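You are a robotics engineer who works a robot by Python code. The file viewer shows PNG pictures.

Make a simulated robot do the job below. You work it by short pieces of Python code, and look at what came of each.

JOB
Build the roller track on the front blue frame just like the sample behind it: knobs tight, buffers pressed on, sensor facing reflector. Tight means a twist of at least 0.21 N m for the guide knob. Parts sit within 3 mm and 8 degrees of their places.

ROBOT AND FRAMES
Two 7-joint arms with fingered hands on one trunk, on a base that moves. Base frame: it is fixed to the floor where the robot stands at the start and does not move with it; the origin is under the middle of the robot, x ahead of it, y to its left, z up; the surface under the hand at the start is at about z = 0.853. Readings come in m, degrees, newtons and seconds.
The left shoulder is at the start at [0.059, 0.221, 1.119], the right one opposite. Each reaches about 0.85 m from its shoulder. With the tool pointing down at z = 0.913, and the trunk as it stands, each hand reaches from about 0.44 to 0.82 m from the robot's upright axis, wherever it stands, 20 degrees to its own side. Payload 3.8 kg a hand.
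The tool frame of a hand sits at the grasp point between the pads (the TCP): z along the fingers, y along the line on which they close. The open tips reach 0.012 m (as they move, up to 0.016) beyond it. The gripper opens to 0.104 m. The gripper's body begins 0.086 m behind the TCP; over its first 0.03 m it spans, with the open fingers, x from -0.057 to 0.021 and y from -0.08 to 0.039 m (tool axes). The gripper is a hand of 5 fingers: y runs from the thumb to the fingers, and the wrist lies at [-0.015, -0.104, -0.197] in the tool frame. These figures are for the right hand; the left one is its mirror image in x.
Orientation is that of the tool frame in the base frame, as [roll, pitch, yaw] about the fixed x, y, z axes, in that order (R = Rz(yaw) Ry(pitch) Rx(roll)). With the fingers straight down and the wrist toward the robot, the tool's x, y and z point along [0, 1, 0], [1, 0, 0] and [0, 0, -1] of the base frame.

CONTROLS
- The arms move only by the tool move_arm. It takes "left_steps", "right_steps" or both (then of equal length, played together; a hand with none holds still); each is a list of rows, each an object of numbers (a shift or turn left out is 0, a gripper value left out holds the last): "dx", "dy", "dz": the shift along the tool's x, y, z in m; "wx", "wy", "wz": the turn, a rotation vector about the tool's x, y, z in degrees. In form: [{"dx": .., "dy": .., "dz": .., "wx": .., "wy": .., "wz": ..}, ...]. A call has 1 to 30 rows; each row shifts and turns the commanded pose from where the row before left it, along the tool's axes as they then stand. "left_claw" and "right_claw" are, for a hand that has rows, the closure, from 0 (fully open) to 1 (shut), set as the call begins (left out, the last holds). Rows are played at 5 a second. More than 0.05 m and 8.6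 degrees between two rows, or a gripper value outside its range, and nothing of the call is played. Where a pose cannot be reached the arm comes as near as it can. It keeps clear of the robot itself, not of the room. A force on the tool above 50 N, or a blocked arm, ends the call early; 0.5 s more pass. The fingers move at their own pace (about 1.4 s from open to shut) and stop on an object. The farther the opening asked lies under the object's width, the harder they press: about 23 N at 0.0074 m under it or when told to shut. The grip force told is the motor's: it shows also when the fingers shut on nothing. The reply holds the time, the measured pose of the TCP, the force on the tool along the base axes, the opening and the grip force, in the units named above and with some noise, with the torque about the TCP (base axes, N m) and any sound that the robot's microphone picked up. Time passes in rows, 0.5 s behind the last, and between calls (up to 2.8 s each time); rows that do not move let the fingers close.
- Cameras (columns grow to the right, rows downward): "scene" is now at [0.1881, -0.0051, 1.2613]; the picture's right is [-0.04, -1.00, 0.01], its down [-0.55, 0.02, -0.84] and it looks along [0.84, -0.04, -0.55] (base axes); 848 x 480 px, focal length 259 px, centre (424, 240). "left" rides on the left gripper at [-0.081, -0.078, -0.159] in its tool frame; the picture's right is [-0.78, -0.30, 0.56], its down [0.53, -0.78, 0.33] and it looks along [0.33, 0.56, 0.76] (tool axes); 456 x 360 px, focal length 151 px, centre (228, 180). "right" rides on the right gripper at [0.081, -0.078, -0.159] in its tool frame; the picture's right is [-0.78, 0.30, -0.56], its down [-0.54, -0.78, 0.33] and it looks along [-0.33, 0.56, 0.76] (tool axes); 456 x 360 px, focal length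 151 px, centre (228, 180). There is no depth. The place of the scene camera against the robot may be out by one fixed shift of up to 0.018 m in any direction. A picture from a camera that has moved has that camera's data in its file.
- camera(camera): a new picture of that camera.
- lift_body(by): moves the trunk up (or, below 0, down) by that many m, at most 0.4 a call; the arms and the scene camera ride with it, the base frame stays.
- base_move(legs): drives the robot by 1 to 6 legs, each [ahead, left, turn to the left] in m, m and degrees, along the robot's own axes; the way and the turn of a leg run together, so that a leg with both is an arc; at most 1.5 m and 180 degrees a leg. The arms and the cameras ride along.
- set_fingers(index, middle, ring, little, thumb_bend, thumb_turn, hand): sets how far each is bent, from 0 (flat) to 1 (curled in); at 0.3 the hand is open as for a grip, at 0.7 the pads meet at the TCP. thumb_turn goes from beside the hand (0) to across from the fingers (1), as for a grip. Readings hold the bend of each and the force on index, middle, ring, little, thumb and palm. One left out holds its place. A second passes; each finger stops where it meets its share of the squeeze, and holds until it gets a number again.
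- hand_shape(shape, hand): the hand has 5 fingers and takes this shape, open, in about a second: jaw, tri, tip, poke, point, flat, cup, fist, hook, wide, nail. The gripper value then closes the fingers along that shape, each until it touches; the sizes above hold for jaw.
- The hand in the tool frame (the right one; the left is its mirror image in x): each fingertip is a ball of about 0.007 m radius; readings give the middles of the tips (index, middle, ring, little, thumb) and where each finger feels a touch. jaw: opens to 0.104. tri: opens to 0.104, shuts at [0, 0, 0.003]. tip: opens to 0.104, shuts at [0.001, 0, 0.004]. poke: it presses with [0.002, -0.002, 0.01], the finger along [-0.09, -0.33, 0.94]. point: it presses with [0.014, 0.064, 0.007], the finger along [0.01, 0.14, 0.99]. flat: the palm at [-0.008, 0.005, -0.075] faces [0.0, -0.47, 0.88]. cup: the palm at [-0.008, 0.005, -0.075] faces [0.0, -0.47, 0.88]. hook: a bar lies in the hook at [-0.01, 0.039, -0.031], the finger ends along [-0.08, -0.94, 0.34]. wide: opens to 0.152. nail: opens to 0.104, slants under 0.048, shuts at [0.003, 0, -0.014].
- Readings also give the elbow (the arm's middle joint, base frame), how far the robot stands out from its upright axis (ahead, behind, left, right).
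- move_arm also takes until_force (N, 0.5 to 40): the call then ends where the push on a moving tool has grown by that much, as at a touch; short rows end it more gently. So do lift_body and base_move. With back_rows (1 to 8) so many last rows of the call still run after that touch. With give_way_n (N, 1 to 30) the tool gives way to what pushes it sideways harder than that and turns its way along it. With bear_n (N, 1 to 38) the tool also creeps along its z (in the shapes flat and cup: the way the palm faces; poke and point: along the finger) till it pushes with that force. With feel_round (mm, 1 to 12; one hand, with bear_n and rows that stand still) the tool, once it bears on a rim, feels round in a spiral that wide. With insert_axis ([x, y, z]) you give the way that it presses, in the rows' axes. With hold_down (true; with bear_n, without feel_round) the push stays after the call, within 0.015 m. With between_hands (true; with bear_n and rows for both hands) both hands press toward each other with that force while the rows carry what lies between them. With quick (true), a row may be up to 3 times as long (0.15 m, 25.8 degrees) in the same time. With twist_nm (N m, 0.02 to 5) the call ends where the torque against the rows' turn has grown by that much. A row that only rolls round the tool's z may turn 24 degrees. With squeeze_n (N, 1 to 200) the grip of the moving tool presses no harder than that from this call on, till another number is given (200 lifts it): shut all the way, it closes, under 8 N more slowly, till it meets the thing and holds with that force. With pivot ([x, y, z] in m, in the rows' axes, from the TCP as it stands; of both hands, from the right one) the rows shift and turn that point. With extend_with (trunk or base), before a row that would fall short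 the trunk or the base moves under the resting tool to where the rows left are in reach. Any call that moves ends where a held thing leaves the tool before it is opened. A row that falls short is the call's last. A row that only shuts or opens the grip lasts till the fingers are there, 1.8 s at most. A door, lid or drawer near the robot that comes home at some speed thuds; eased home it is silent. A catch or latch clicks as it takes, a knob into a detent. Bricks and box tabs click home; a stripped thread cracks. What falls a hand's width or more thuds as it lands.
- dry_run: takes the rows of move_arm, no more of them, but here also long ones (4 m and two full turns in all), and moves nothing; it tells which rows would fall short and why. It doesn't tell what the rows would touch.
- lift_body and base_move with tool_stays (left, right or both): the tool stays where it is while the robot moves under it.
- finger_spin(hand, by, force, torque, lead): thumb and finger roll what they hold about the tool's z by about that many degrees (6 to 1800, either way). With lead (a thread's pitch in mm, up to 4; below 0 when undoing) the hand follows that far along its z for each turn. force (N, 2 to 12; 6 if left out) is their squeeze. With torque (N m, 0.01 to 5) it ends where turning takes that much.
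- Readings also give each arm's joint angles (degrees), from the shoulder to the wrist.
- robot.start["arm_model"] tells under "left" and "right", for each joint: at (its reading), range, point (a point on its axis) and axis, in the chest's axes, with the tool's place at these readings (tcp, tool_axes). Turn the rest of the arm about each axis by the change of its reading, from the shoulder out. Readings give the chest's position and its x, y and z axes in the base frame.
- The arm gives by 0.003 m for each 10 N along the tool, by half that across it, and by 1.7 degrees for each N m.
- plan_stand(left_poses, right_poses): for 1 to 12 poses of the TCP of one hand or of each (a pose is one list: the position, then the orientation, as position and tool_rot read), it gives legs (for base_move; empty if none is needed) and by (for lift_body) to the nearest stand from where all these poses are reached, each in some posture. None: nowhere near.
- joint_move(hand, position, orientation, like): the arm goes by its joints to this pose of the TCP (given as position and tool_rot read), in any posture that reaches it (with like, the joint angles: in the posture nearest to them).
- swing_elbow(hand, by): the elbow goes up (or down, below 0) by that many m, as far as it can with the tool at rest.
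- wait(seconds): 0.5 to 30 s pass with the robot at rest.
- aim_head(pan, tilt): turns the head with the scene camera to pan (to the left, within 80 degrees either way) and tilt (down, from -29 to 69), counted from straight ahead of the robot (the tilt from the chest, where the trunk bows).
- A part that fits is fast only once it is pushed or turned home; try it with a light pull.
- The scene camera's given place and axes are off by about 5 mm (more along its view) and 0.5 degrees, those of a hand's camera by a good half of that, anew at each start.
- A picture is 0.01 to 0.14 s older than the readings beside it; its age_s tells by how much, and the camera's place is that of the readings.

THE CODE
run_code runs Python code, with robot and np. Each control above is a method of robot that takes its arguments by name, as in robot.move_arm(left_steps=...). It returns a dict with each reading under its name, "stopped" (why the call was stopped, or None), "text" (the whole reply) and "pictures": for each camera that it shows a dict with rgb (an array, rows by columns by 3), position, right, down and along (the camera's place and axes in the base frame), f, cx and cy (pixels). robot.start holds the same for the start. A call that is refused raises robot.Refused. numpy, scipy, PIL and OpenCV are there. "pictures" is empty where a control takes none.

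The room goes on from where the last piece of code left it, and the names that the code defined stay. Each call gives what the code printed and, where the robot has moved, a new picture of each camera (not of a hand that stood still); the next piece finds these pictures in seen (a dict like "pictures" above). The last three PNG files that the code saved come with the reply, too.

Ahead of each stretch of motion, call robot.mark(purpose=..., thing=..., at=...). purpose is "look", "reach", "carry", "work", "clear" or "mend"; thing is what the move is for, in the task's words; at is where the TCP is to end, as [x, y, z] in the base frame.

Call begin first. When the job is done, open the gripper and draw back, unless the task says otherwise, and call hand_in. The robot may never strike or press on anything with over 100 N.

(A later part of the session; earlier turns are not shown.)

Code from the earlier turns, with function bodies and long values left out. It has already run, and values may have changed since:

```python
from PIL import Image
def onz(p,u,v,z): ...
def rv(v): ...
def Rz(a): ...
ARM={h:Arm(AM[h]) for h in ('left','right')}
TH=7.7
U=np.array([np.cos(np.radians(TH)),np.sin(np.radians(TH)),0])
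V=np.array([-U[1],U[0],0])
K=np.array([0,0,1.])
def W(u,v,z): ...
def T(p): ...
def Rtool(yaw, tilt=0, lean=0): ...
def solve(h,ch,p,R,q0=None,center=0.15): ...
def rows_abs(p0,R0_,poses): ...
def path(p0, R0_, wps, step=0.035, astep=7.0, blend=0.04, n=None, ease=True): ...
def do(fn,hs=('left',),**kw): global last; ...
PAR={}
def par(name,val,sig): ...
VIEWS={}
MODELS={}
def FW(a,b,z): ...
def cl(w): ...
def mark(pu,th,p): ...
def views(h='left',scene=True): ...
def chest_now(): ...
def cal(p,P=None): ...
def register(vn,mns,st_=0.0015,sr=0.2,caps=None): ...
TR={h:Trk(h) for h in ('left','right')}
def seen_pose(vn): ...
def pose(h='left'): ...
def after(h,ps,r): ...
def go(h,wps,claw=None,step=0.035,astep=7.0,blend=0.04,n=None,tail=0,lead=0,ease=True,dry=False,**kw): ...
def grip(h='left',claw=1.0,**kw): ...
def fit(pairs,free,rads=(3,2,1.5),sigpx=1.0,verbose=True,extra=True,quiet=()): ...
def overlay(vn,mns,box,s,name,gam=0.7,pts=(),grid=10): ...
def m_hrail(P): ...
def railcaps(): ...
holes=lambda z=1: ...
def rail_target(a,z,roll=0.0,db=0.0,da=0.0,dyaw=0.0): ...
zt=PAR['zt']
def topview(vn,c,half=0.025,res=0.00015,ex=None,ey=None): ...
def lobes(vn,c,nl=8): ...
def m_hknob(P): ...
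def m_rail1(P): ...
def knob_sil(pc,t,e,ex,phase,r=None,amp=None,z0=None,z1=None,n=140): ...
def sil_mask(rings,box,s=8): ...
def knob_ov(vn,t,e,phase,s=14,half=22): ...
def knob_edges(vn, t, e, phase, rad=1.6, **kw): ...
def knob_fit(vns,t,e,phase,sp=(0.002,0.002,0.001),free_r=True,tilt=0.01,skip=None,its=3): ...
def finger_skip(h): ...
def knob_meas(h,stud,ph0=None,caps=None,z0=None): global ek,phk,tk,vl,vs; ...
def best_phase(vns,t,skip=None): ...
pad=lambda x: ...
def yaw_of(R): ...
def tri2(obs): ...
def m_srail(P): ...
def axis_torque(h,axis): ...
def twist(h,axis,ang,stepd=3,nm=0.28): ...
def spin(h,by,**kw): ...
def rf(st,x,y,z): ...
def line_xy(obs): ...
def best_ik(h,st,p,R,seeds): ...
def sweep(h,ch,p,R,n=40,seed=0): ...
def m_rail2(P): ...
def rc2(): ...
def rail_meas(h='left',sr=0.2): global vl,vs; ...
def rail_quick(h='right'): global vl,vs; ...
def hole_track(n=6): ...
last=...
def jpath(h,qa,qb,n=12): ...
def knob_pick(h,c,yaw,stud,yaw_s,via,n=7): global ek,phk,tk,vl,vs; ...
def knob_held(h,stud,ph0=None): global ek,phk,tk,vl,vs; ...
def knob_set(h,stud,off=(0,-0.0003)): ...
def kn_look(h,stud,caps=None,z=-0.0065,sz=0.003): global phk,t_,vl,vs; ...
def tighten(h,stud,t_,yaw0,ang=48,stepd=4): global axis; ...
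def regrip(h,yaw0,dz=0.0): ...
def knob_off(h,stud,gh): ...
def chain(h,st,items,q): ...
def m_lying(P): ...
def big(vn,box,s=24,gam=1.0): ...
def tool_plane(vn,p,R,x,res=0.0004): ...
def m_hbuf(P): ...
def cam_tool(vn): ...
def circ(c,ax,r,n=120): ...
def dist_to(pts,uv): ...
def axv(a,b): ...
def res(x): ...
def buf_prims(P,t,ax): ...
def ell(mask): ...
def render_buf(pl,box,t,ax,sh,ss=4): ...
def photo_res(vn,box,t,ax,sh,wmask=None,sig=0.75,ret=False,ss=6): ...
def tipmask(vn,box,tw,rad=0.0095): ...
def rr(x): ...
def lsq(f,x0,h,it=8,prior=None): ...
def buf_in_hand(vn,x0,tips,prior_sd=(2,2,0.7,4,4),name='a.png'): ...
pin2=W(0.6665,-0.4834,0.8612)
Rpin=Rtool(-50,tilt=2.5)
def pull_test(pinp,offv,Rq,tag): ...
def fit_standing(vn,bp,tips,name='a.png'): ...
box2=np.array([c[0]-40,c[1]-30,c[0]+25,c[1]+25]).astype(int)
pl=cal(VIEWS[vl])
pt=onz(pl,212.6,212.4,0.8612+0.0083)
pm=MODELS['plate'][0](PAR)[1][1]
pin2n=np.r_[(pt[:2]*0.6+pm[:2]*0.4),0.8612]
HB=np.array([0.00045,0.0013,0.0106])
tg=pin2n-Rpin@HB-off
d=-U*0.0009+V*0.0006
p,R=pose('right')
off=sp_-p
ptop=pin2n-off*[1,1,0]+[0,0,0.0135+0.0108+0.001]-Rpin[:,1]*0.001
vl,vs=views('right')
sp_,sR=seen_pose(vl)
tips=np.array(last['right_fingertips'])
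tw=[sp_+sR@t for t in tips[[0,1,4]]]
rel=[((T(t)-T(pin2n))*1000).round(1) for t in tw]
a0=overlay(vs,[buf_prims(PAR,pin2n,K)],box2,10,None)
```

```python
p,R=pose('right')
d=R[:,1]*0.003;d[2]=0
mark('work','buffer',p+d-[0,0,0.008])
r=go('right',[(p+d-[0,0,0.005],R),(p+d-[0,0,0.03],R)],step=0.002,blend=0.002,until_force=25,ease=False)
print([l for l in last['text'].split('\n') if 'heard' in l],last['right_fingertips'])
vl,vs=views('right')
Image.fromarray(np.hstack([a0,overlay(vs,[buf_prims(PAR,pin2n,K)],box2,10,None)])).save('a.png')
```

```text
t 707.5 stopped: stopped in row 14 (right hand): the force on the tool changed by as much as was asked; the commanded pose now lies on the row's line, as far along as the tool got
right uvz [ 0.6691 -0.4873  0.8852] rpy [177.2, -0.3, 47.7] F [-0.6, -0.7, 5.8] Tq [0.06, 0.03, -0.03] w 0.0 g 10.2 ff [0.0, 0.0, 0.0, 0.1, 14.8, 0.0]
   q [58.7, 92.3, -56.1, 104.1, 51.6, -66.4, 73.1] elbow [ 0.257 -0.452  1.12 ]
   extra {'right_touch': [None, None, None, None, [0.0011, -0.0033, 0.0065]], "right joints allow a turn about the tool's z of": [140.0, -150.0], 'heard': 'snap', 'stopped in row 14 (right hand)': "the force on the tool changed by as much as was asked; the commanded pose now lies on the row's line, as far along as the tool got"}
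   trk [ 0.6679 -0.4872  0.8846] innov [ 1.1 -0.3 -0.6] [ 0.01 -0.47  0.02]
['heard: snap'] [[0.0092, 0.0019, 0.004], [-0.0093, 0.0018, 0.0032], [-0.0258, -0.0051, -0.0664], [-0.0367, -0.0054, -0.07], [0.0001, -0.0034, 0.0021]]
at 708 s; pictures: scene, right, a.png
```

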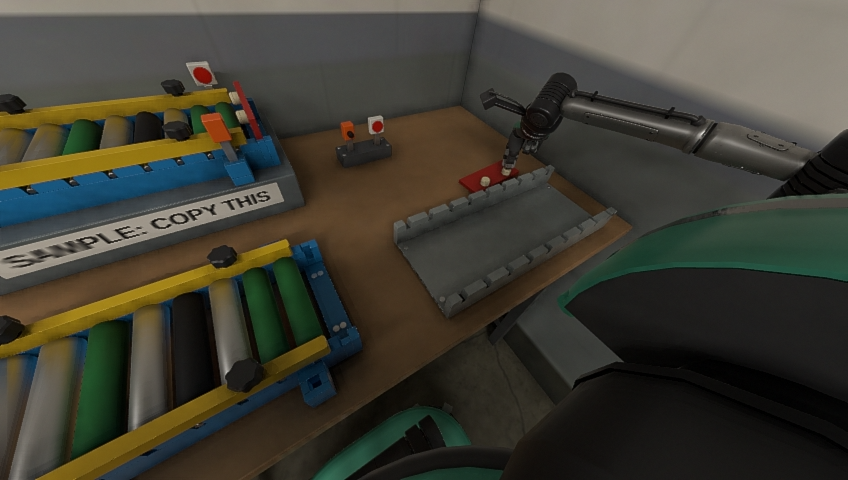

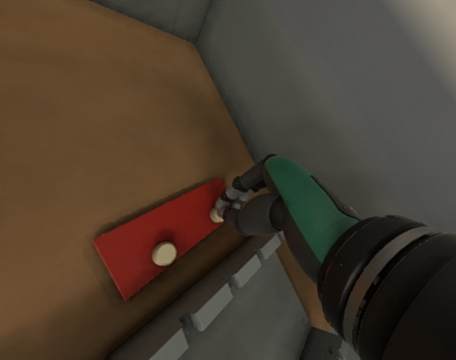

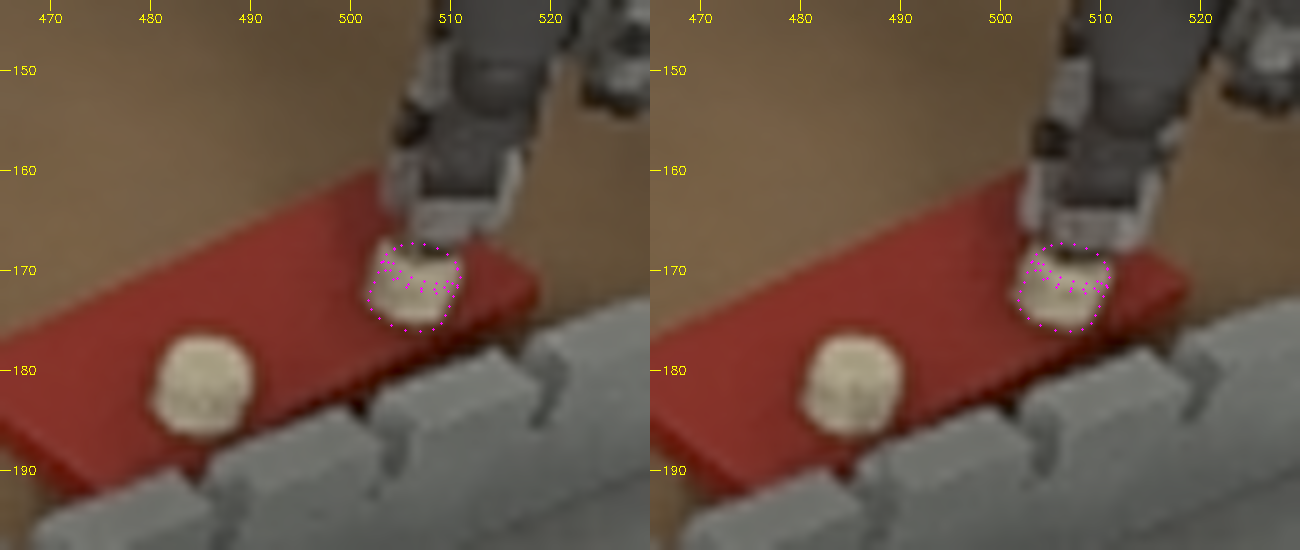

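```python
TR['right'].reset()
p,R=pose('right')
g=pin2n-off*[1,1,0]+[0,0,0.0128]-Rpin[:,1]*0.0008
mark('work','buffer',g)
go('right',[(p+[0,0,0.003],R)],claw=cl(0.03),n=2,tail=2)
go('right',[(g,Rpin)],step=0.006,until_force=3)
grip('right',1.0,squeeze_n=10)
z0=last['right_position'][2]
p,R=pose('right')
go('right',[(p+[0,0,0.004],R)],step=0.002,tail=3)
print('pull: dz',round(last['right_position'][2]-z0,4),'mean F',last.get('right_mean force'),last['right_finger forces'])
vl,vs=views('right')
overlay(vs,['plate'],np.array([450,150,525,200]),13,'a.png')
```

```text
t 708.5 stopped: None
right uvz [ 0.669  -0.4874  0.8856] rpy [177.3, -0.3, 47.7] F [0.6, -0.3, -0.5] Tq [-0.01, 0.0, 0.01] w 0.0298 g 0.1 ff [0.0, 0.0, 0.1, 0.1, 0.0, 0.0]
   q [58.7, 92.4, -56.1, 104.3, 51.7, -66.6, 73.1] elbow [ 0.257 -0.452  1.12 ]
   extra {'left_mean force': [0.04, -0.07, -0.39], 'right_mean force': [0.16, -0.24, 0.03], "right joints allow a turn about the tool's z of": [140.0, -150.0]}
   trk [ 0.6688 -0.4876  0.8857] innov [-0.2 -0.2 -2.8] [0.07 0.1  0.01]
t 709.8 stopped: None
right uvz [ 0.6661 -0.4857  0.8744] rpy [177.6, 0.4, 47.7] F [0.3, -0.1, 0.2] Tq [-0.04, 0.0, -0.02] w 0.0298 g 0.1 ff [0.0, 0.1, 0.0, 0.0, 0.0, 0.1]
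   q [57.8, 92.2, -56.9, 104.6, 50.7, -66.1, 74.2] elbow [ 0.259 -0.45   1.116]
   extra {"right joints allow a turn about the tool's z of": [140.0, -150.0]}
   trk [ 0.666  -0.4858  0.8739] innov [ 0.3 -1.1 -0.2] [-0.18  0.37 -0.  ]
t 711.3 stopped: None
right uvz [ 0.6659 -0.4857  0.8742] rpy [177.4, 0.3, 47.7] F [0.5, -0.6, -0.5] Tq [0.01, -0.02, 0.05] w 0.0131 g 10.0 ff [5.8, 4.7, 0.1, 0.1, 9.5, 0.0]
   q [57.8, 92.2, -56.8, 104.7, 50.8, -66.1, 74.2] elbow [ 0.259 -0.45   1.116]
   extra {'left_mean force': [-0.15, 0.0, 0.0], 'right_mean force': [0.02, 0.03, 0.18], 'right_touch': [[0.0066, 0.0098, 0.0039], [-0.0063, 0.0093, 0.0028], None, None, [0.0004, -0.0087, 0.0024]], "right joints allow a turn about the tool's z of": [140.0, -150.0]}
   trk [ 0.666  -0.486   0.8738] innov [-0.  -0.6 -0.3] [-0.21  0.05 -0.  ]
   tips [[0.0084, 0.0141, 0.004], [-0.008, 0.0134, 0.0035], [-0.0231, -0.0066, -0.06], [-0.0362, -0.0075, -0.0661], [-0.0007, -0.0152, 0.0029]]
t 713.0 stopped: None
right uvz [ 0.6659 -0.4862  0.877 ] rpy [177.6, 0.4, 47.7] F [-0.2, 0.2, -2.5] Tq [0.01, -0.01, 0.02] w 0.0122 g 10.0 ff [5.8, 4.1, 0.0, 0.2, 9.7, 0.0]
   q [57.9, 92.3, -56.5, 104.8, 51.1, -66.5, 73.9] elbow [ 0.261 -0.449  1.12 ]
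   extra {'left_mean force': [0.09, -0.04, 0.07], 'right_mean force': [-0.36, -0.1, -1.43], 'right_touch': [[0.0061, 0.0104, 0.0045], [-0.0062, 0.0088, 0.0049], None, None, [0.0013, -0.0089, 0.0029]], "right joints allow a turn about the tool's z of": [140.0, -150.0]}
   trk [ 0.666  -0.4859  0.8775] innov [-0.2  0.3 -1.1] [-0.08  0.22 -0.  ]
pull: dz 0.0028 mean F [-0.36, -0.1, -1.43] [5.8, 4.1, 0.0, 0.2, 9.7, 0.0]
at 713 s; pictures: scene, right, a.png
```

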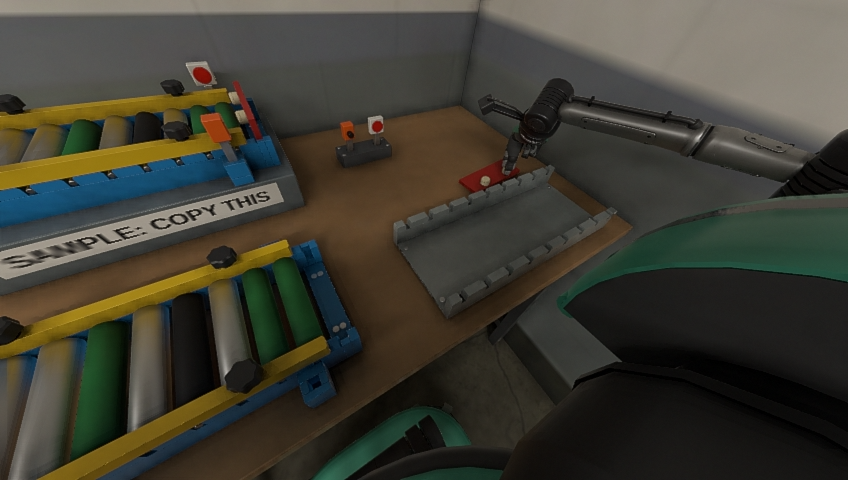

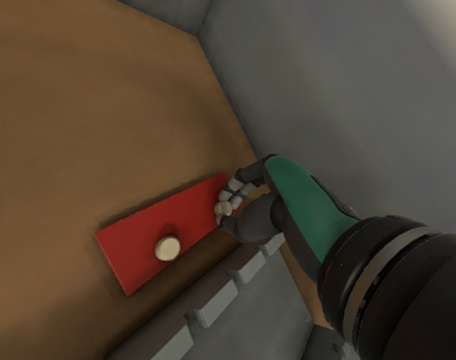

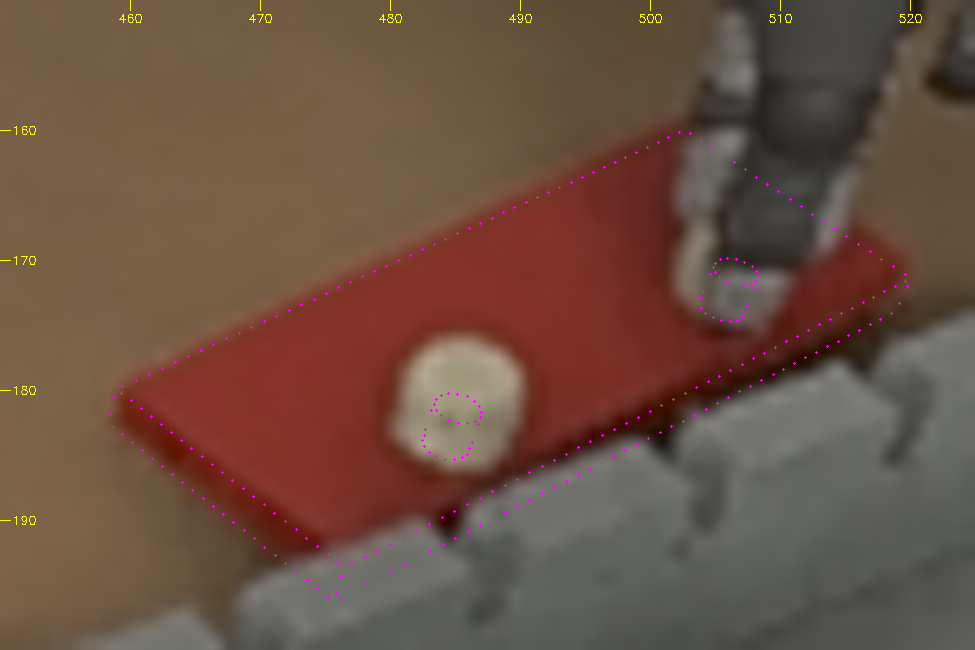

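```python
overlay(vs,[],np.array([180,50,300,190]),8,'a.png',grid=20)
qR=np.array(last['right_joint angles']);qL=np.array(last['left_joint angles'])
ch=chest_now()
def plateR(psi,tilt=0):
    # columns: e_a (top edge -> bottom edge), e_b, n
    Rr=Rtool(psi,tilt=tilt);return np.column_stack([Rr[:,1],Rr[:,0],-Rr[:,2]])
def rgrip(Rp_,c,b=-0.02): return c+Rp_@[0,b,0.005],np.column_stack([Rp_[:,1],Rp_[:,0],-Rp_[:,2]])
def lgrip(Rp_,c,opt,b=0.015,a=-0.014):
    s=-1 if opt==1 else 1
    return c+Rp_@[a,b,0],np.column_stack([s*Rp_[:,1],s*Rp_[:,2],Rp_[:,0]])
def track(h,q,poses,ch=ch):
    mn=999;me=0;mj=0
    for pp,RR in poses:
        q1,err,mar,pts=solve(h,ch,pp,RR,q,center=0.03);mj=max(mj,np.abs(q1-q).max());q=q1;mn=min(mn,mar);me=max(me,err)
    return q,me,mn,mj,pts
Rfin=np.column_stack([-K,-Rz(TH+0.557)[:,0],Rz(TH+0.557)[:,1]]);cfin=FW(0,-0.1985,0.055);print(T(cfin),np.linalg.det(Rfin))
pl0,Rl0=pose('left')
for opt in (1,2):
  for psi in (0,-25,-50):
    for (u,v,z) in ((0.62,-0.05,0.15),(0.72,-0.05,0.15),(0.62,0.08,0.2),(0.72,0.08,0.2),(0.68,-0.18,0.15)):
        Rp_=plateR(psi);c=W(u,v,zt+z)
        qr,er,mr,jr,ptr=track('right',qR,path(*pose('right'),[rgrip(Rp_,c)],step=0.08,astep=20,ease=False))
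        lg=lgrip(Rp_,c,opt)
        ql,el,ml,jl,ptl=track('left',qL,path(pl0,Rl0,[lg],step=0.08,astep=15,ease=False))
        q2,e2,m2,j2,_=track('left',ql,path(*lg,[lgrip(Rfin,cfin+[0,0,0.08],opt),lgrip(Rfin,cfin,opt)],step=0.08,astep=15,ease=False))
        print(opt,psi,(u,v,z),'R',round(er,3),round(mr),'| L',ql.round(0),round(el,3),round(ml),round(jl),'| fin',q2.round(0),round(e2,3),round(m2),round(j2))
```

```text
[0.5384 0.0119 0.9084] 0.9999999999999998
1 0 (0.62, -0.05, 0.15) R 0.0 8 | L [ 129.   -4. -106.  117.   63.  -90.  -55.] 0.055 0 24 | fin [ 90.  38. -80. 125.  88. -61.  -4.] 0.0 19 7
1 0 (0.72, -0.05, 0.15) R 0.0 23 | L [ 118.    2. -105.  104.   52.  -85.  -71.] 0.024 0 18 | fin [ 90.  38. -80. 125.  88. -61.  -4.] 0.0 19 9
1 0 (0.62, 0.08, 0.2) R 0.0 11 | L [ 135.   26. -104.  140.   63.  -89.  -63.] 0.053 0 22 | fin [ 91.  38. -81. 125.  88. -60.  -4.] 0.0 9 9
1 0 (0.72, 0.08, 0.2) R 0.0 17 | L [120.  30. -99. 125.  51. -87. -82.] 0.014 0 17 | fin [ 90.  38. -80. 125.  88. -60.  -4.] 0.0 19 11
1 0 (0.68, -0.18, 0.15) R 0.0 21 | L [111. -23. -99.  79.  51. -91. -76.] 0.035 0 22 | fin [ 89.  38. -79. 125.  88. -61.  -4.] 0.0 3 10
1 -25 (0.62, -0.05, 0.15) R 0.0 7 | L [ -0. -23. -48. 136. -30. -86. 172.] 0.059 0 95 | fin [-66. -23. -31. 144.  59. -34. 172.] 0.429 0 47
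1 -25 (0.72, -0.05, 0.15) R 0.0 13 | L [ 21. -23. -31. 120. -14. -86. 172.] 0.032 0 59 | fin [ -3. -23. -48. 141. 164. 115. 123.] 0.431 0 138
1 -25 (0.62, 0.08, 0.2) R 0.0 6 | L [  8. 147.  13. 144. 156.   2. 172.] 0.094 0 115 | fin [-66. 147.  30. 144. 164.  40. 172.] 0.691 0 40
1 -25 (0.72, 0.08, 0.2) R 0.0 10 | L [  31.  -21.  -17.  131.   -7. -104.  167.] 0.0 2 66 | fin [ -3. -23. -48. 141. 164. 115. 123.] 0.506 0 124
1 -25 (0.68, -0.18, 0.15) R 0.0 14 | L [ 14. -23. -42. 116. -16. -74. 172.] 0.101 0 65 | fin [ -3. -23. -48. 141. 164. 115. 123.] 0.431 0 132
1 -50 (0.62, -0.05, 0.15) R 0.0 3 | L [ 17. -17. -32. 134.   5. -98. 163.] 0.007 0 50 | fin [-66. -23. -31. 144.  59. -34. 172.] 0.429 0 48
1 -50 (0.72, -0.05, 0.15) R 0.0 5 | L [ 34. -13. -23. 115.  17. -92. 164.] 0.0 1 51 | fin [ -3. -23. -48. 141. 164. 115. 123.] 0.43 0 139
1 -50 (0.62, 0.08, 0.2) R 0.0 3 | L [ 161.   84. -147.  144.  103.  -31.  172.] 0.078 0 84 | fin [ 170.   67. -147.  144.  164.  -32.  172.] 0.691 0 60
1 -50 (0.72, 0.08, 0.2) R 0.0 5 | L [  41.    4.   -9.  123.   40. -102.  167.] 0.0 0 54 | fin [ -3. -23. -48. 141. 164. 115. 123.] 0.5 0 137
1 -50 (0.68, -0.18, 0.15) R 0.0 5 | L [ 32. -23. -38. 105.   4. -84. 172.] 0.011 0 45 | fin [ -3. -23. -48. 141. 164. 115. 123.] 0.431 0 135
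2 0 (0.62, -0.05, 0.15) R 0.0 8 | L [ 38.  10. -82. 109.  84.  82. -98.] 0.145 0 74 | fin [-10. -23. -56. 124. 100. 115. -87.] 0.172 0 22
2 0 (0.72, -0.05, 0.15) R 0.0 23 | L [ 54.  10. -83.  96. -83. -82.  93.] 0.105 0 99 | fin [ -10.  -23.  -56.  124.  -80. -115.   93.] 0.175 0 14
2 0 (0.62, 0.08, 0.2) R 0.0 11 | L [ 61.  38. -95. 135. 101.  95. -96.] 0.119 0 114 | fin [-10. -23. -56. 124. 100. 115. -87.] 0.173 0 23
2 0 (0.72, 0.08, 0.2) R 0.0 17 | L [ 67.  36. -89. 120. -70. -87.  95.] 0.085 0 98 | fin [ -10.  -23.  -56.  124.  -80. -115.   93.] 0.176 0 16
2 0 (0.68, -0.18, 0.15) R 0.0 21 | L [  68.  -17. -101.   72.  -65. -100.   95.] 0.13 0 103 | fin [ -10.  -23.  -56.  124.  -80. -115.   93.] 0.177 0 18
2 -25 (0.62, -0.05, 0.15) R 0.0 7 | L [ 58.  28. -95. 119.  96.  75. -75.] 0.103 0 93 | fin [-10. -23. -56. 124. 100. 115. -87.] 0.172 0 18
2 -25 (0.72, -0.05, 0.15) R 0.0 13 | L [ 64.  25. -90. 104. -80. -68. 118.] 0.066 0 76 | fin [ -10.  -23.  -56.  124.  -80. -115.   93.] 0.175 0 15
2 -25 (0.62, 0.08, 0.2) R 0.0 6 | L [ 153.  130. -147.  144.  164.  -16. -103.] 0.193 0 91 | fin [-10. -23. -56. 124. 100. 115. -87.] 0.173 0 111
2 -25 (0.72, 0.08, 0.2) R 0.0 10 | L [ 77.  52. -96. 122. -75. -67. 127.] 0.039 0 106 | fin [ -10.  -23.  -56.  124.  -80. -115.   93.] 0.175 0 18
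2 -25 (0.68, -0.18, 0.15) R 0.0 14 | L [ 58.   2. -88.  89. -83. -68. 108.] 0.104 0 112 | fin [ -10.  -23.  -56.  124.  -80. -115.   93.] 0.176 0 19
2 -50 (0.62, -0.05, 0.15) R 0.0 3 | L [ 155.  104. -147.  144.  164.  -11.  -83.] 0.269 0 46 | fin [-10. -23. -56. 124. 100. 115. -87.] 0.172 0 90
2 -50 (0.72, -0.05, 0.15) R 0.0 5 | L [ 70.  33. -91.  98.  81.  53. -23.] 0.02 0 33 | fin [-10. -23. -56. 124. 100. 115. -87.] 0.175 0 22
2 -50 (0.62, 0.08, 0.2) R 0.0 3 | L [ 154.  126. -147.  144.  164.  -24.  -92.] 0.161 0 29 | fin [-10. -23. -56. 124. 100. 115. -87.] 0.173 0 96
2 -50 (0.72, 0.08, 0.2) R 0.0 5 | L [ 159.  110. -147.  144.  164.   -4.  -82.] 0.203 0 39 | fin [-10. -23. -56. 124. 100. 115. -87.] 0.175 0 70
2 -50 (0.68, -0.18, 0.15) R 0.0 5 | L [ 68.  12. -92.  89. -91. -53. 142.] 0.061 0 112 | fin [ -10.  -23.  -56.  124.  -80. -115.   93.] 0.176 0 19
at 713 s; pictures: a.png
```

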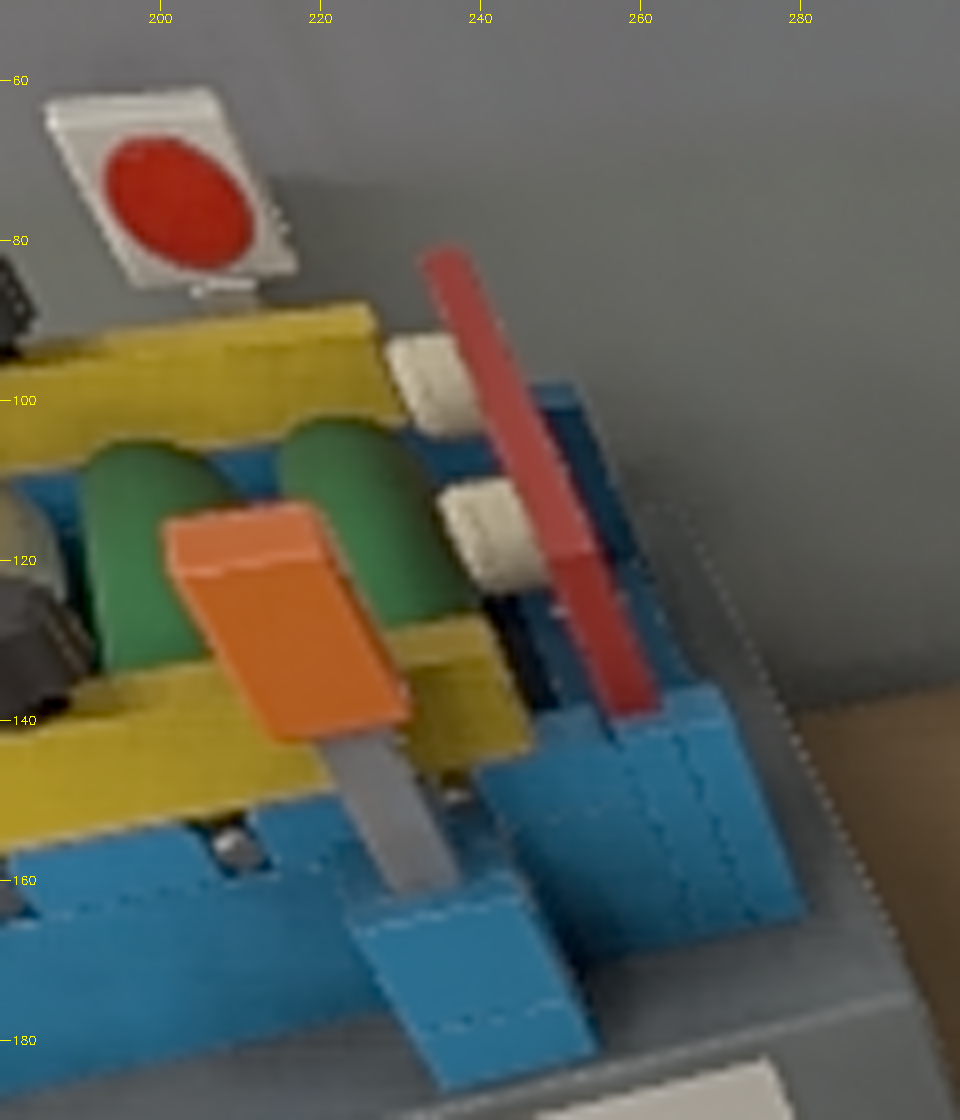

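```python
import time
from scipy.spatial.transform import Rotation as Rot
def seg_d(a,b,c,d,n=7):
    P1=a+(b-a)*np.linspace(0,1,n)[:,None];P2=c+(d-c)*np.linspace(0,1,n)[:,None]
    return np.linalg.norm(P1[:,None]-P2[None],axis=2).min()
def arm_caps(h,p,R,pts):
    m=1 if h=='right' else -1;Tl=lambda x,y,z:p+R@np.array([m*x,y,z])
    return [(pts[1],pts[3],0.075),(pts[3],pts[4],0.06),(pts[4],pts[5],0.05),(pts[5],Tl(-0.015,-0.06,-0.14),0.045),(Tl(-0.015,-0.06,-0.14),Tl(-0.015,0.005,-0.095),0.04),(Tl(0.03,-0.09,-0.17),Tl(0.085,-0.085,-0.17),0.028)]
pk=rgrip(plateR(6.9),W(0.6771,-0.4434,zt+0.005))
qpk,_,_,_=solve('right',ch,*pk,qR,center=0.03);print(qpk.round(0))
qfin=np.array([90.,38,-80,125,88,-61,-4])
def evalH(x,verbose=False):
    c=W(x[0],x[1],zt+x[2]);Rp_=Rz(TH+x[3])@rv([0,x[4],0])@rv([x[5],0,0])   # e_a heading x3, pitched down by x4, rolled by x5
    rg=rgrip(Rp_,c);lg=lgrip(Rp_,c,1)
    qr,er,mr,jr,ptr=track('right',qpk,path(*pk,[rg],step=0.25,astep=40,ease=False))
    ql,el,ml,jl,ptl=track('left',qfin,path(*lgrip(Rfin,cfin,1),[lg],step=0.25,astep=40,ease=False))
    cr=arm_caps('right',*rg,ptr);cl_=arm_caps('left',*lg,ptl)
    d=min(seg_d(a,b,c_,d_)-r-s for a,b,r in cr for c_,d_,s in cl_)
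    zmin=min(min(a[2],b[2])-r for a,b,r in cr[1:]+cl_[1:])-zt
    cost=np.abs(qr-qpk).sum()/100+np.abs(ql-qfin).sum()/100+200*(er+el)+max(0,15-mr)*0.2+max(0,15-ml)*0.2+max(0,0.03-d)*100+max(0,0.12-zmin)*50+max(0,20-abs(qr[5]))*0.05+max(0,20-abs(ql[5]))*0.05+x[2]*3
    if verbose: print(np.round(x,2),round(cost,2),'R',qr.round(0),round(er,3),round(mr),'L',ql.round(0),round(el,3),round(ml),'d',round(d,3),'zmin',round(zmin,2),T(ptr[3]).round(2),T(ptl[3]).round(2))
    return cost
rng=np.random.default_rng(0);t0=time.time();S=[]
while time.time()-t0<40:
    x=np.array([rng.uniform(0.52,0.72),rng.uniform(-0.2,0.15),rng.uniform(0.13,0.3),rng.uniform(-90,60),rng.uniform(-20,90),rng.uniform(-120,120)])
    S.append((evalH(x),x))
S.sort(key=lambda s:s[0]);print(len(S))
for c_,x in S[:10]: evalH(x,True)
```

```text
[ 57.  93. -58.  91. 100. -43. -13.]
121
[ 0.65  0.07  0.15  3.74 25.54 27.41] 5.22 R [ 86.  39. -61. 107.  84. -86.  75.] 0.0 29 L [ 130.   14. -104.  114.   88.  -95.  -99.] 0.0 20 d 0.041 zmin 0.15 [ 0.48 -0.32  1.07] [0.5  0.33 1.25]
[  0.66   0.1    0.25 -34.68  43.33  15.22] 6.83 R [ 111.   27.  -72.   90.  103. -100.  111.] 0.0 15 L [ 125.   34.  -84.  105.  102. -101. -153.] 0.0 14 d 0.041 zmin 0.26 [ 0.51 -0.27  1.17] [0.47 0.42 1.23]
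[  0.7   -0.12   0.15 -46.75  44.47  12.98] 7.28 R [  89.   56.  -60.   98.   94. -101.   96.] 0.0 14 L [ 115.   -5.  -89.   71.   93.  -91. -161.] 0.0 11 d 0.041 zmin 0.17 [ 0.42 -0.39  1.09] [0.52 0.23 1.19]
[  0.59   0.     0.22 -36.7   50.12  42.18] 8.01 R [ 82.  64. -47. 133.  98. -83. 135.] 0.0 11 L [ 134.   13.  -90.  106.  102. -102. -159.] 0.0 12 d 0.041 zmin 0.18 [ 0.39 -0.41  1.09] [0.48 0.32 1.28]
[  0.63  -0.06   0.24  -1.21  17.44 -47.23] 8.05 R [ 143.   21. -110.  102.   92. -109.   45.] 0.0 6 L [119.  17. -84. 121.  62. -74. -39.] 0.0 21 d 0.023 zmin 0.23 [ 0.45 -0.24  1.3 ] [0.51 0.34 1.21]
[  0.66  -0.09   0.16  11.22  19.91 -40.83] 8.39 R [ 123.   33.  -98.  109.   74. -106.   37.] 0.0 9 L [116.   4. -94. 108.  58. -78. -32.] 0.0 27 d 0.011 zmin 0.15 [ 0.48 -0.3   1.21] [0.52 0.27 1.2 ]
[  0.71  -0.18   0.26 -18.69  -5.71 -32.14] 8.5 R [ 135.   42. -102.  103.   66. -110.   57.] 0.0 5 L [115.   5. -91. 100.  43. -58. -68.] 0.0 28 d 0.041 zmin 0.21 [ 0.44 -0.33  1.25] [0.52 0.28 1.19]
[  0.64   0.08   0.19 -53.15  59.79  -5.78] 9.12 R [ 103.   30.  -75.   87.  115. -102.  112.] 0.0 11 L [ 117.   27.  -84.   95.  112. -107. -156.] 0.0 8 d 0.041 zmin 0.19 [ 0.51 -0.28  1.14] [0.5  0.39 1.2 ]
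[  0.54   0.03   0.13 -62.57  26.3  -29.19] 9.24 R [ 128.   21. -104.  102.  123. -107.  123.] 0.0 7 L [  85.   52.  -66.  134.   99.  -71. -143.] 0.0 10 d 0.041 zmin 0.14 [ 0.49 -0.24  1.24] [0.44 0.5  1.07]
[ 0.52  0.05  0.25  8.54 55.62 20.7 ] 9.3 R [ 107.   36.  -70.  103.  124. -104.   83.] 0.0 10 L [ 132.   16.  -82.  105.  128. -108.  -94.] 0.0 7 d 0.041 zmin 0.24 [ 0.49 -0.31  1.16] [0.48 0.33 1.27]
at 713 s; pictures: none, as the robot has not moved
```

```python
from scipy.optimize import minimize
def evalH2(x,qr0,ql0,verbose=False):
    c=W(x[0],x[1],zt+x[2]);Rp_=Rz(TH+x[3])@rv([0,x[4],0])@rv([x[5],0,0])
    rg=rgrip(Rp_,c);lg=lgrip(Rp_,c,1)
    qr,er,mr,ptr=solve('right',ch,*rg,qr0,center=0.03);ql,el,ml,ptl=solve('left',ch,*lg,ql0,center=0.03)
    cr=arm_caps('right',*rg,ptr);cl_=arm_caps('left',*lg,ptl)
    d=min(seg_d(a,b,c_,d_)-r-s for a,b,r in cr for c_,d_,s in cl_)
    zmin=min(min(a[2],b[2])-r for a,b,r in cr[1:]+cl_[1:])-zt
    cost=np.abs(qr-qpk).sum()/100+np.abs(ql-qfin).sum()/100+200*(er+el)+max(0,22-mr)*0.15+max(0,22-ml)*0.15+max(0,0.04-d)*100+max(0,0.13-zmin)*50+x[2]*3+max(0,x[1]+0.07)*20+max(0,0.12-x[2])*100
    if verbose: print(np.round(x,3),round(cost,2),'R',qr.round(0),round(er,3),round(mr),'L',ql.round(0),round(el,3),round(ml),'d',round(d,3),'zmin',round(zmin,2),T(ptr[3]).round(2),T(ptl[3]).round(2))
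    return cost
qr0=np.array([86.,45,-61,107,84,-86,60]);ql0=np.array([125.,10,-100,105,75,-88,-85])
sc=np.array([0.04,0.04,0.03,12,12,15]);x0=np.array([0.68,-0.06,0.14,0,20,10])
s=minimize(lambda y:evalH2(x0+y*sc,qr0,ql0),np.zeros(6),method='Nelder-Mead',options=dict(maxfev=260,initial_simplex=np.vstack([np.zeros(6),np.eye(6)])))
evalH2(x0+s.x*sc,qr0,ql0,True)
for x in ([0.68,-0.07,0.13,0,0,0],[0.68,-0.07,0.13,0,20,0],[0.68,-0.07,0.13,-15,20,0],[0.66,-0.07,0.13,-10,25,0],[0.68,-0.07,0.13,0,30,0]): evalH2(np.array(x,float),qr0,ql0,True)
```

```text
[ 0.659 -0.07   0.12  -6.648 29.839 12.487] 5.18 R [ 93.  54. -69. 106.  89. -93.  65.] 0.0 22 L [120.  -1. -98.  95.  85. -87. -99.] 0.0 22 d 0.041 zmin 0.13 [ 0.43 -0.38  1.1 ] [0.52 0.25 1.21]
[ 0.68 -0.07  0.13  0.    0.    0.  ] 9.2 R [ 94.  56. -71. 124.  61. -88.  64.] 0.0 20 L [ 119.   -4. -106.  106.   53.  -88.  -64.] 0.0 19 d 0.033 zmin 0.08 [ 0.42 -0.39  1.11] [0.52 0.24 1.2 ]
[ 0.68 -0.07  0.13  0.   20.    0.  ] 5.94 R [100.  48. -75. 105.  80. -95.  55.] 0.0 20 L [118.   0. -98.  98.  74. -84. -80.] 0.0 23 d 0.04 zmin 0.12 [ 0.46 -0.36  1.12] [0.52 0.26 1.2 ]
[  0.68  -0.07   0.13 -15.    20.     0.  ] 6.54 R [103.  48. -78. 107.  79. -98.  72.] 0.0 17 L [117.   9. -97. 106.  71. -77. -94.] 0.0 32 d 0.041 zmin 0.12 [ 0.46 -0.36  1.13] [0.52 0.3  1.2 ]
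[  0.66  -0.07   0.13 -10.    25.     0.  ] 6.16 R [102.  49. -77. 106.  84. -99.  66.] 0.0 16 L [118.   6. -96. 104.  78. -81. -90.] 0.0 29 d 0.041 zmin 0.13 [ 0.45 -0.36  1.13] [0.52 0.28 1.2 ]
[ 0.68 -0.07  0.13  0.   30.    0.  ] 6.62 R [103.  43. -78.  95.  88. -99.  51.] 0.0 16 L [118.   1. -95.  92.  84. -85. -88.] 0.0 24 d 0.035 zmin 0.14 [ 0.47 -0.34  1.13] [0.52 0.26 1.2 ]
at 713 s; pictures: none, as the robot has not moved
```

```python
print(MODELS['frameR'][0](PAR)[-1])
def rgrip(Rp_,c,b=-0.012): return c+Rp_@[0,b,0.0065],np.column_stack([Rp_[:,1],Rp_[:,0],-Rp_[:,2]])
def lgrip(Rp_,c,opt=1,b=0.012,a=-0.009,ln=15):
    z=Rp_@[np.cos(np.radians(ln)),-np.sin(np.radians(ln)),0];y=-Rp_[:,2]
    return c+Rp_@[a,b,0],np.column_stack([np.cross(y,z),y,z])
for x in ([0.665,-0.07,0.125,-8,27,10],[0.665,-0.07,0.125,0,27,10],[0.66,-0.08,0.125,0,25,12],[0.66,-0.08,0.125,6,25,12]): evalH2(np.array(x,float),qr0,ql0,True)
print(solve('left',ch,*lgrip(Rfin,cfin),qfin,center=0.03)[:3])
```

```text
('cyl', array([0.454 , 0.1115, 0.8924]), array([0.5989, 0.1326, 0.8924]), np.float64(0.01618823221389121))
[ 0.665 -0.07   0.125 -8.    27.    10.   ] 5.22 R [ 96.  51. -71. 106.  86. -94.  67.] 0.0 21 L [ 116.   10.  -95.  103.   81.  -77. -110.] 0.0 33 d 0.048 zmin 0.13 [ 0.44 -0.37  1.11] [0.52 0.31 1.19]
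[ 0.665 -0.07   0.125  0.    27.    10.   ] 5.04 R [ 96.  50. -71. 104.  88. -93.  58.] 0.0 22 L [ 117.    7.  -95.  101.   81.  -80. -102.] 0.0 30 d 0.048 zmin 0.13 [ 0.45 -0.37  1.11] [0.52 0.29 1.2 ]
[ 0.66  -0.08   0.125  0.    25.    12.   ] 5.04 R [ 93.  54. -68. 108.  87. -91.  58.] 0.0 24 L [ 117.    4.  -96.  100.   80.  -81. -101.] 0.0 27 d 0.048 zmin 0.13 [ 0.43 -0.38  1.1 ] [0.52 0.27 1.2 ]
[ 0.66  -0.08   0.125  6.    25.    12.   ] 4.97 R [ 93.  53. -68. 106.  88. -91.  51.] 0.0 24 L [118.   1. -96.  98.  81. -83. -95.] 0.0 24 d 0.048 zmin 0.13 [ 0.44 -0.38  1.1 ] [0.52 0.26 1.2 ]
(array([ 90.8344,  38.7811, -82.8807, 133.728 ,  68.4194, -60.0128,   3.6333]), np.float64(3.349246115102961e-08), np.float64(10.272004060067587))
at 713 s; pictures: none, as the robot has not moved
```

```python
xH=np.array([0.66,-0.08,0.125,0,25,12.]);cH=W(xH[0],xH[1],zt+xH[2]);RH=Rz(TH+xH[3])@rv([0,xH[4],0])@rv([xH[5],0,0])
LN=12
lg=lgrip(RH,cH,ln=LN);lpre=(lg[0]-lg[1][:,2]*0.07,lg[1])
qpre,e_,m_,_=solve('left',ch,*lpre,ql0,center=0.03);print(qpre.round(0),e_,m_)
jpath('left',qL,qpre,10)
q=solve('left',ch,*lg,qpre,center=0.03)[0]
pth=path(*lg,[lgrip(Rfin,cfin+[0,0,0.06]-V*0.02,ln=LN),lgrip(Rfin,cfin+[0,0,0.035],ln=LN),lgrip(Rfin,cfin,ln=LN)],step=0.05,astep=15,ease=False)
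Rrel_=lg[1].T@RH;trel=lg[1].T@(cH-lg[0])
for pp,RR in pth:
    q,e_,m_,pts=solve('left',ch,pp,RR,q,center=0.03);Rp_=RR@Rrel_;c=pp+RR@trel
    cs=np.array([T(c+Rp_@[a,b,0]) for a in (-.03,.03) for b in (-.082,.082)])
    print(q.round(0),round(e_,3),round(m_),'elbow',T(pts[3]).round(2),'low',round(cs[:,2].min()-zt,3),'vmax',cs[:,1].max().round(3))
```

```text
[124.   4. -93. 109.  86. -86. -91.] 1.3369365058820125e-08 26.817781909065257
0.0 tcp [0.454 0.622 0.206] z axis [ 0.01 -0.   -1.  ] yaw -11 elbow [0.14 0.55 1.03] wrist [0.35 0.66 1.26]
0.11 tcp [0.517 0.592 0.242] z axis [ 0.03  0.23 -0.97] yaw -26 elbow [0.19 0.57 1.07] wrist [0.42 0.61 1.3 ]
0.22 tcp [0.577 0.544 0.27 ] z axis [ 0.12  0.42 -0.9 ] yaw -41 elbow [0.24 0.58 1.12] wrist [0.49 0.54 1.33]
0.33 tcp [0.629 0.479 0.289] z axis [ 0.25  0.55 -0.8 ] yaw -56 elbow [0.29 0.57 1.15] wrist [0.54 0.46 1.34]
0.44 tcp [0.671 0.4   0.296] z axis [ 0.42  0.6  -0.68] yaw -71 elbow [0.35 0.55 1.19] wrist [0.57 0.37 1.35]
0.56 tcp [0.697 0.311 0.29 ] z axis [ 0.6   0.56 -0.57] yaw -87 elbow [0.4  0.51 1.21] wrist [0.59 0.27 1.33]
0.67 tcp [0.703 0.215 0.273] z axis [ 0.75  0.44 -0.49] yaw -108 elbow [0.44 0.46 1.23] wrist [0.58 0.18 1.31]
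0.78 tcp [0.689 0.118 0.245] z axis [ 0.86  0.26 -0.44] yaw -135 elbow [0.48 0.4  1.24] wrist [0.56 0.09 1.28]
0.89 tcp [0.652 0.026 0.207] z axis [ 0.9   0.03 -0.43] yaw -171 elbow [0.5  0.34 1.24] wrist [0.52 0.01 1.24]
1.0 tcp [ 0.592 -0.054  0.163] z axis [ 0.87 -0.2  -0.45] yaw 153 elbow [0.51 0.27 1.24] wrist [ 0.46 -0.05  1.2 ]
[117.   3. -94.  99.  84. -83. -88.] 0.0 26 elbow [0.52 0.27 1.2 ] low 0.104 vmax 0.013
[115.   5. -92. 101.  87. -82. -77.] 0.0 28 elbow [0.52 0.28 1.19] low 0.104 vmax 0.021
[114.   8. -89. 103.  89. -80. -65.] 0.0 31 elbow [0.53 0.3  1.19] low 0.094 vmax 0.025
[112.  12. -87. 106.  90. -78. -54.] 0.0 35 elbow [0.53 0.31 1.18] low 0.086 vmax 0.025
[109.  16. -85. 110.  91. -75. -42.] 0.0 34 elbow [0.53 0.34 1.17] low 0.081 vmax 0.022
[107.  21. -83. 114.  90. -72. -30.] 0.0 30 elbow [0.52 0.36 1.15] low 0.079 vmax 0.015
[104.  26. -81. 121.  87. -69. -16.] 0.0 23 elbow [0.51 0.39 1.14] low 0.077 vmax 0.011
[100.  32. -79. 127.  83. -65.  -3.] 0.0 17 elbow [0.5  0.41 1.12] low 0.076 vmax 0.003
[ 96.  37. -79. 131.  80. -62.   3.] 0.0 13 elbow [0.49 0.43 1.11] low 0.068 vmax 0.006
[ 91.  39. -82. 132.  72. -60.   2.] 0.0 12 elbow [0.48 0.44 1.08] low 0.025 vmax 0.013
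at 713 s; pictures: none, as the robot has not moved
```

```python
def play2(pl_,pr_,lc=None,rc=None,**kw):
    n=max(len(pl_),len(pr_));pl_=pl_+[pl_[-1]]*(n-len(pl_));pr_=pr_+[pr_[-1]]*(n-len(pr_));k=dict(kw)
    if lc is not None: k['left_claw']=float(lc)
    if rc is not None: k['right_claw']=float(rc)
    r=do('move_arm',hs=('left','right'),left_steps=rows_abs(*pose('left'),pl_),right_steps=rows_abs(*pose('right'),pr_),**k)
    after('left',pl_,r);after('right',pr_,r);return r
TR['left'].reset()
pl0,Rl0=pose('left');c_,Rc_=chest_now();qL=np.array(last['left_joint angles'])
wl=[]
for s_ in (0.25,0.5,0.75):
    p_,R_,_,_=ARM['left'].fk(qL+(qpre-qL)*s_);P_=c_+Rc_@p_
    wl.append((0.65*P_+0.35*(pl0+(lpre[0]-pl0)*s_),Rc_@R_))
wl.append(lpre)
PL=path(pl0,Rl0,wl,step=0.042,astep=7.5,blend=0.1);print(len(PL))
q=qL;out=[]
for pp,RR in PL:
    q,e_,m_,pts=solve('left',ch,pp,RR,q,center=0.02);out.append((round(e_,3),round(m_)))
print(out,q.round(0))
print(robot.dry_run(left_steps=rows_abs(pl0,Rl0,PL[:30]))['text'])
```

```text
28
[(np.float64(0.0), 21), (np.float64(0.0), 25), (np.float64(0.0), 27), (np.float64(0.0), 28), (np.float64(0.0), 26), (np.float64(0.0), 24), (np.float64(0.0), 22), (np.float64(0.0), 21), (np.float64(0.0), 19), (np.float64(0.0), 19), (np.float64(0.0), 18), (np.float64(0.0), 16), (np.float64(0.0), 15), (np.float64(0.0), 15), (np.float64(0.0), 16), (np.float64(0.0), 18), (np.float64(0.0), 19), (np.float64(0.0), 19), (np.float64(0.0), 21), (np.float64(0.0), 22), (np.float64(0.0), 23), (np.float64(0.0), 24), (np.float64(0.0), 26), (np.float64(0.0), 27), (np.float64(0.0), 29), (np.float64(0.0), 29), (np.float64(0.0), 28), (np.float64(0.0), 27)] [125.   4. -93. 109.  87. -85. -91.]
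every row is in reach
left fingertips at the last pose, as now bent (base frame): [[0.586, 0.038, 0.989], [0.583, 0.022, 0.987], [0.545, 0.004, 1.045], [0.538, -0.007, 1.049], [0.61, 0.02, 1.042]]
at 713 s; pictures: scene
```

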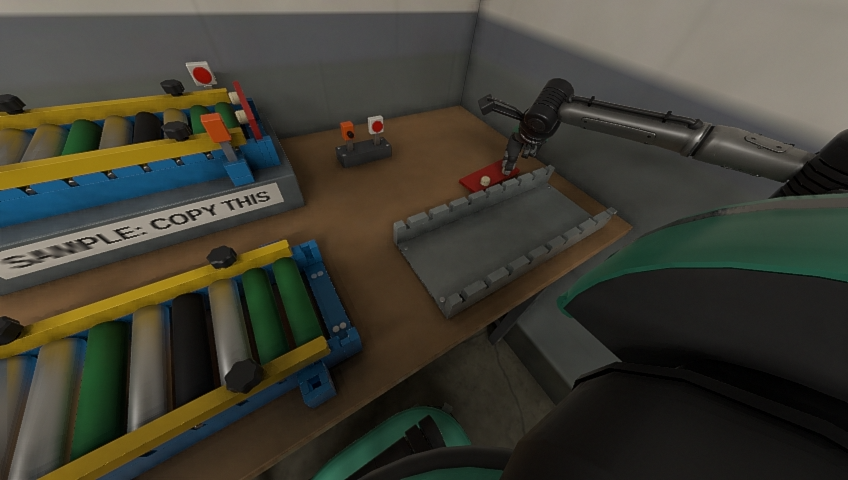

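```python
p,R=pose('right')
mark('clear','buffer',p-[0,0,0.003])
go('right',[(p-[0,0,0.0035],R)],n=2)
pk=rgrip(plateR(6.96),W(0.6771,-0.4434,zt+0.005))
hov=pk[0]+[0,0,0.035]
mark('reach','end stop plate with the buffers',hov)
do('hand_shape',hs=('left',),shape='jaw',hand='left');TR['left'].reset()
pl0,Rl0=pose('left');PL=path(pl0,Rl0,wl,step=0.042,astep=7.5,blend=0.1)
p,R=pose('right')
PR=[(p,R)]*2+path(p,R,[(p+[0,0,0.035],R),(hov,pk[1])],step=0.012,astep=5,blend=0.02)
print(len(PL),len(PR))
play2(PL,PR,lc=cl(0.042),rc=cl(0.076))
print(last['right_fingertips'],last['right_grip_width'],last['left_fingertips'],last['left_grip_width'])
vl,vs=views('right')
register(vl,['rackN','holder'],st_=0.002,sr=0.3)
par('p_u',PAR['p_u'],0.002);par('p_v',PAR['p_v'],0.002);par('p_yaw',PAR['p_yaw'],1)
fit([(vl,'plate'),(vs,'plate')],['p_u','p_v','p_yaw'],rads=(2.5,1.5,1.5))
sp_,sR=seen_pose(vl);print(T(sp_),T(pose('right')[0]))
overlay(vl,['plate','rackN'],np.array([130,130,300,290]),6,'a.png')
```

```text
t 713.8 stopped: None
right uvz [ 0.6656 -0.4861  0.8743] rpy [177.6, 0.4, 47.7] F [0.3, -0.6, -1.2] Tq [0.01, 0.0, 0.02] w 0.0123 g 10.0 ff [6.0, 4.7, 0.0, 0.0, 9.6, 0.1]
   q [57.7, 92.3, -56.8, 104.8, 50.7, -66.1, 74.3] elbow [ 0.258 -0.451  1.12 ]
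   extra {'right_touch': [[0.0062, 0.0101, 0.004], [-0.0064, 0.0086, 0.0038], None, None, [0.0016, -0.0093, 0.0028]], "right joints allow a turn about the tool's z of": [140.0, -150.0]}
   trk [ 0.6658 -0.4859  0.874 ] innov [-0.9 -0.2 -0.2] [-0.06  0.18  0.  ]
t 714.7 stopped: None
left uvz [0.4536 0.6211 1.061 ] rpy [179.5, 0.1, 86.5] F [0.0, 1.3, -0.7] Tq [-0.03, 0.04, -0.01] w 0.0957 g 0.1 ff [0.0, 0.0, 0.0, 0.0, 0.1, 0.0]
   q [140.6, 122.6, -84.6, 107.8, 97.4, -100.2, -22.6] elbow [0.135 0.547 1.034]
   extra {'right_touch': [[0.0067, 0.0102, 0.0044], [-0.0055, 0.0088, 0.0043], None, None, [0.0007, -0.0094, 0.0027]]}
28 19
t 720.9 stopped: None
left uvz [ 0.5921 -0.056   1.0166] rpy [-116.8, 5.6, -98.1] F [-0.8, 0.2, -0.6] Tq [0.02, -0.04, -0.04] w 0.0434 g 0.1 ff [0.1, 0.0, 0.0, 0.0, 0.1, 0.0]
   q [126.7, 3.5, -94.6, 109.4, 87.9, -83.7, -90.6] elbow [0.502 0.273 1.247]
right uvz [ 0.6787 -0.4533  0.9   ] rpy [-180.0, 0.0, 104.5] F [-0.2, 0.2, 0.6] Tq [-0.02, 0.02, 0.0] w 0.0785 g 0.0 ff [0.0, 0.0, 0.0, 0.0, 0.0, 0.0]
   q [59.4, 94.8, -55.3, 93.9, 98.4, -47.5, -9.3] elbow [ 0.249 -0.455  1.131]
   extra {"left joints allow a turn about the tool's z of": [80.0, -240.0], "right joints allow a turn about the tool's z of": [190.0, -90.0]}
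   trk [ 0.5929 -0.0548  1.0161] innov [ 0.8 -1.2 -0.1] [-0.   -0.25  0.18]
   trk [ 0.6786 -0.4552  0.8999] innov [ 0.2  0.8 -0.1] [-0.    0.   -0.16]
[[0.0096, 0.0445, 0.0042], [-0.0092, 0.0446, 0.0039], [-0.0246, -0.0071, -0.0552], [-0.0357, -0.0078, -0.0614], [-0.0001, -0.0461, 0.0031]] 0.0785 [[-0.0057, 0.0279, 0.0043], [0.0103, 0.028, 0.0039], [0.0277, 0.0277, -0.0002], [0.0433, 0.031, -0.0121], [0.0, -0.0289, 0.0018]] 0.0434
R125/rackN n583 0.19; R125/holder n196 0.39;
vR125_tx -0.0010(0.0004), vR125_rx 0.1167(0.1254), vR125_ty -0.0004(0.0005), vR125_ry -0.2869(0.1248), vR125_tz -0.0022(0.0003), vR125_rz -0.0085(0.0297)
R125/plate n185 0.15; S125/plate n145 0.43;
p_u 0.6775(0.0002), p_v -0.4453(0.0002), p_yaw 7.0429(0.2088)
[ 0.6787 -0.4558  0.8977] [ 0.6786 -0.4552  0.8999]
at 721 s; pictures: scene, right, left, a.png
```

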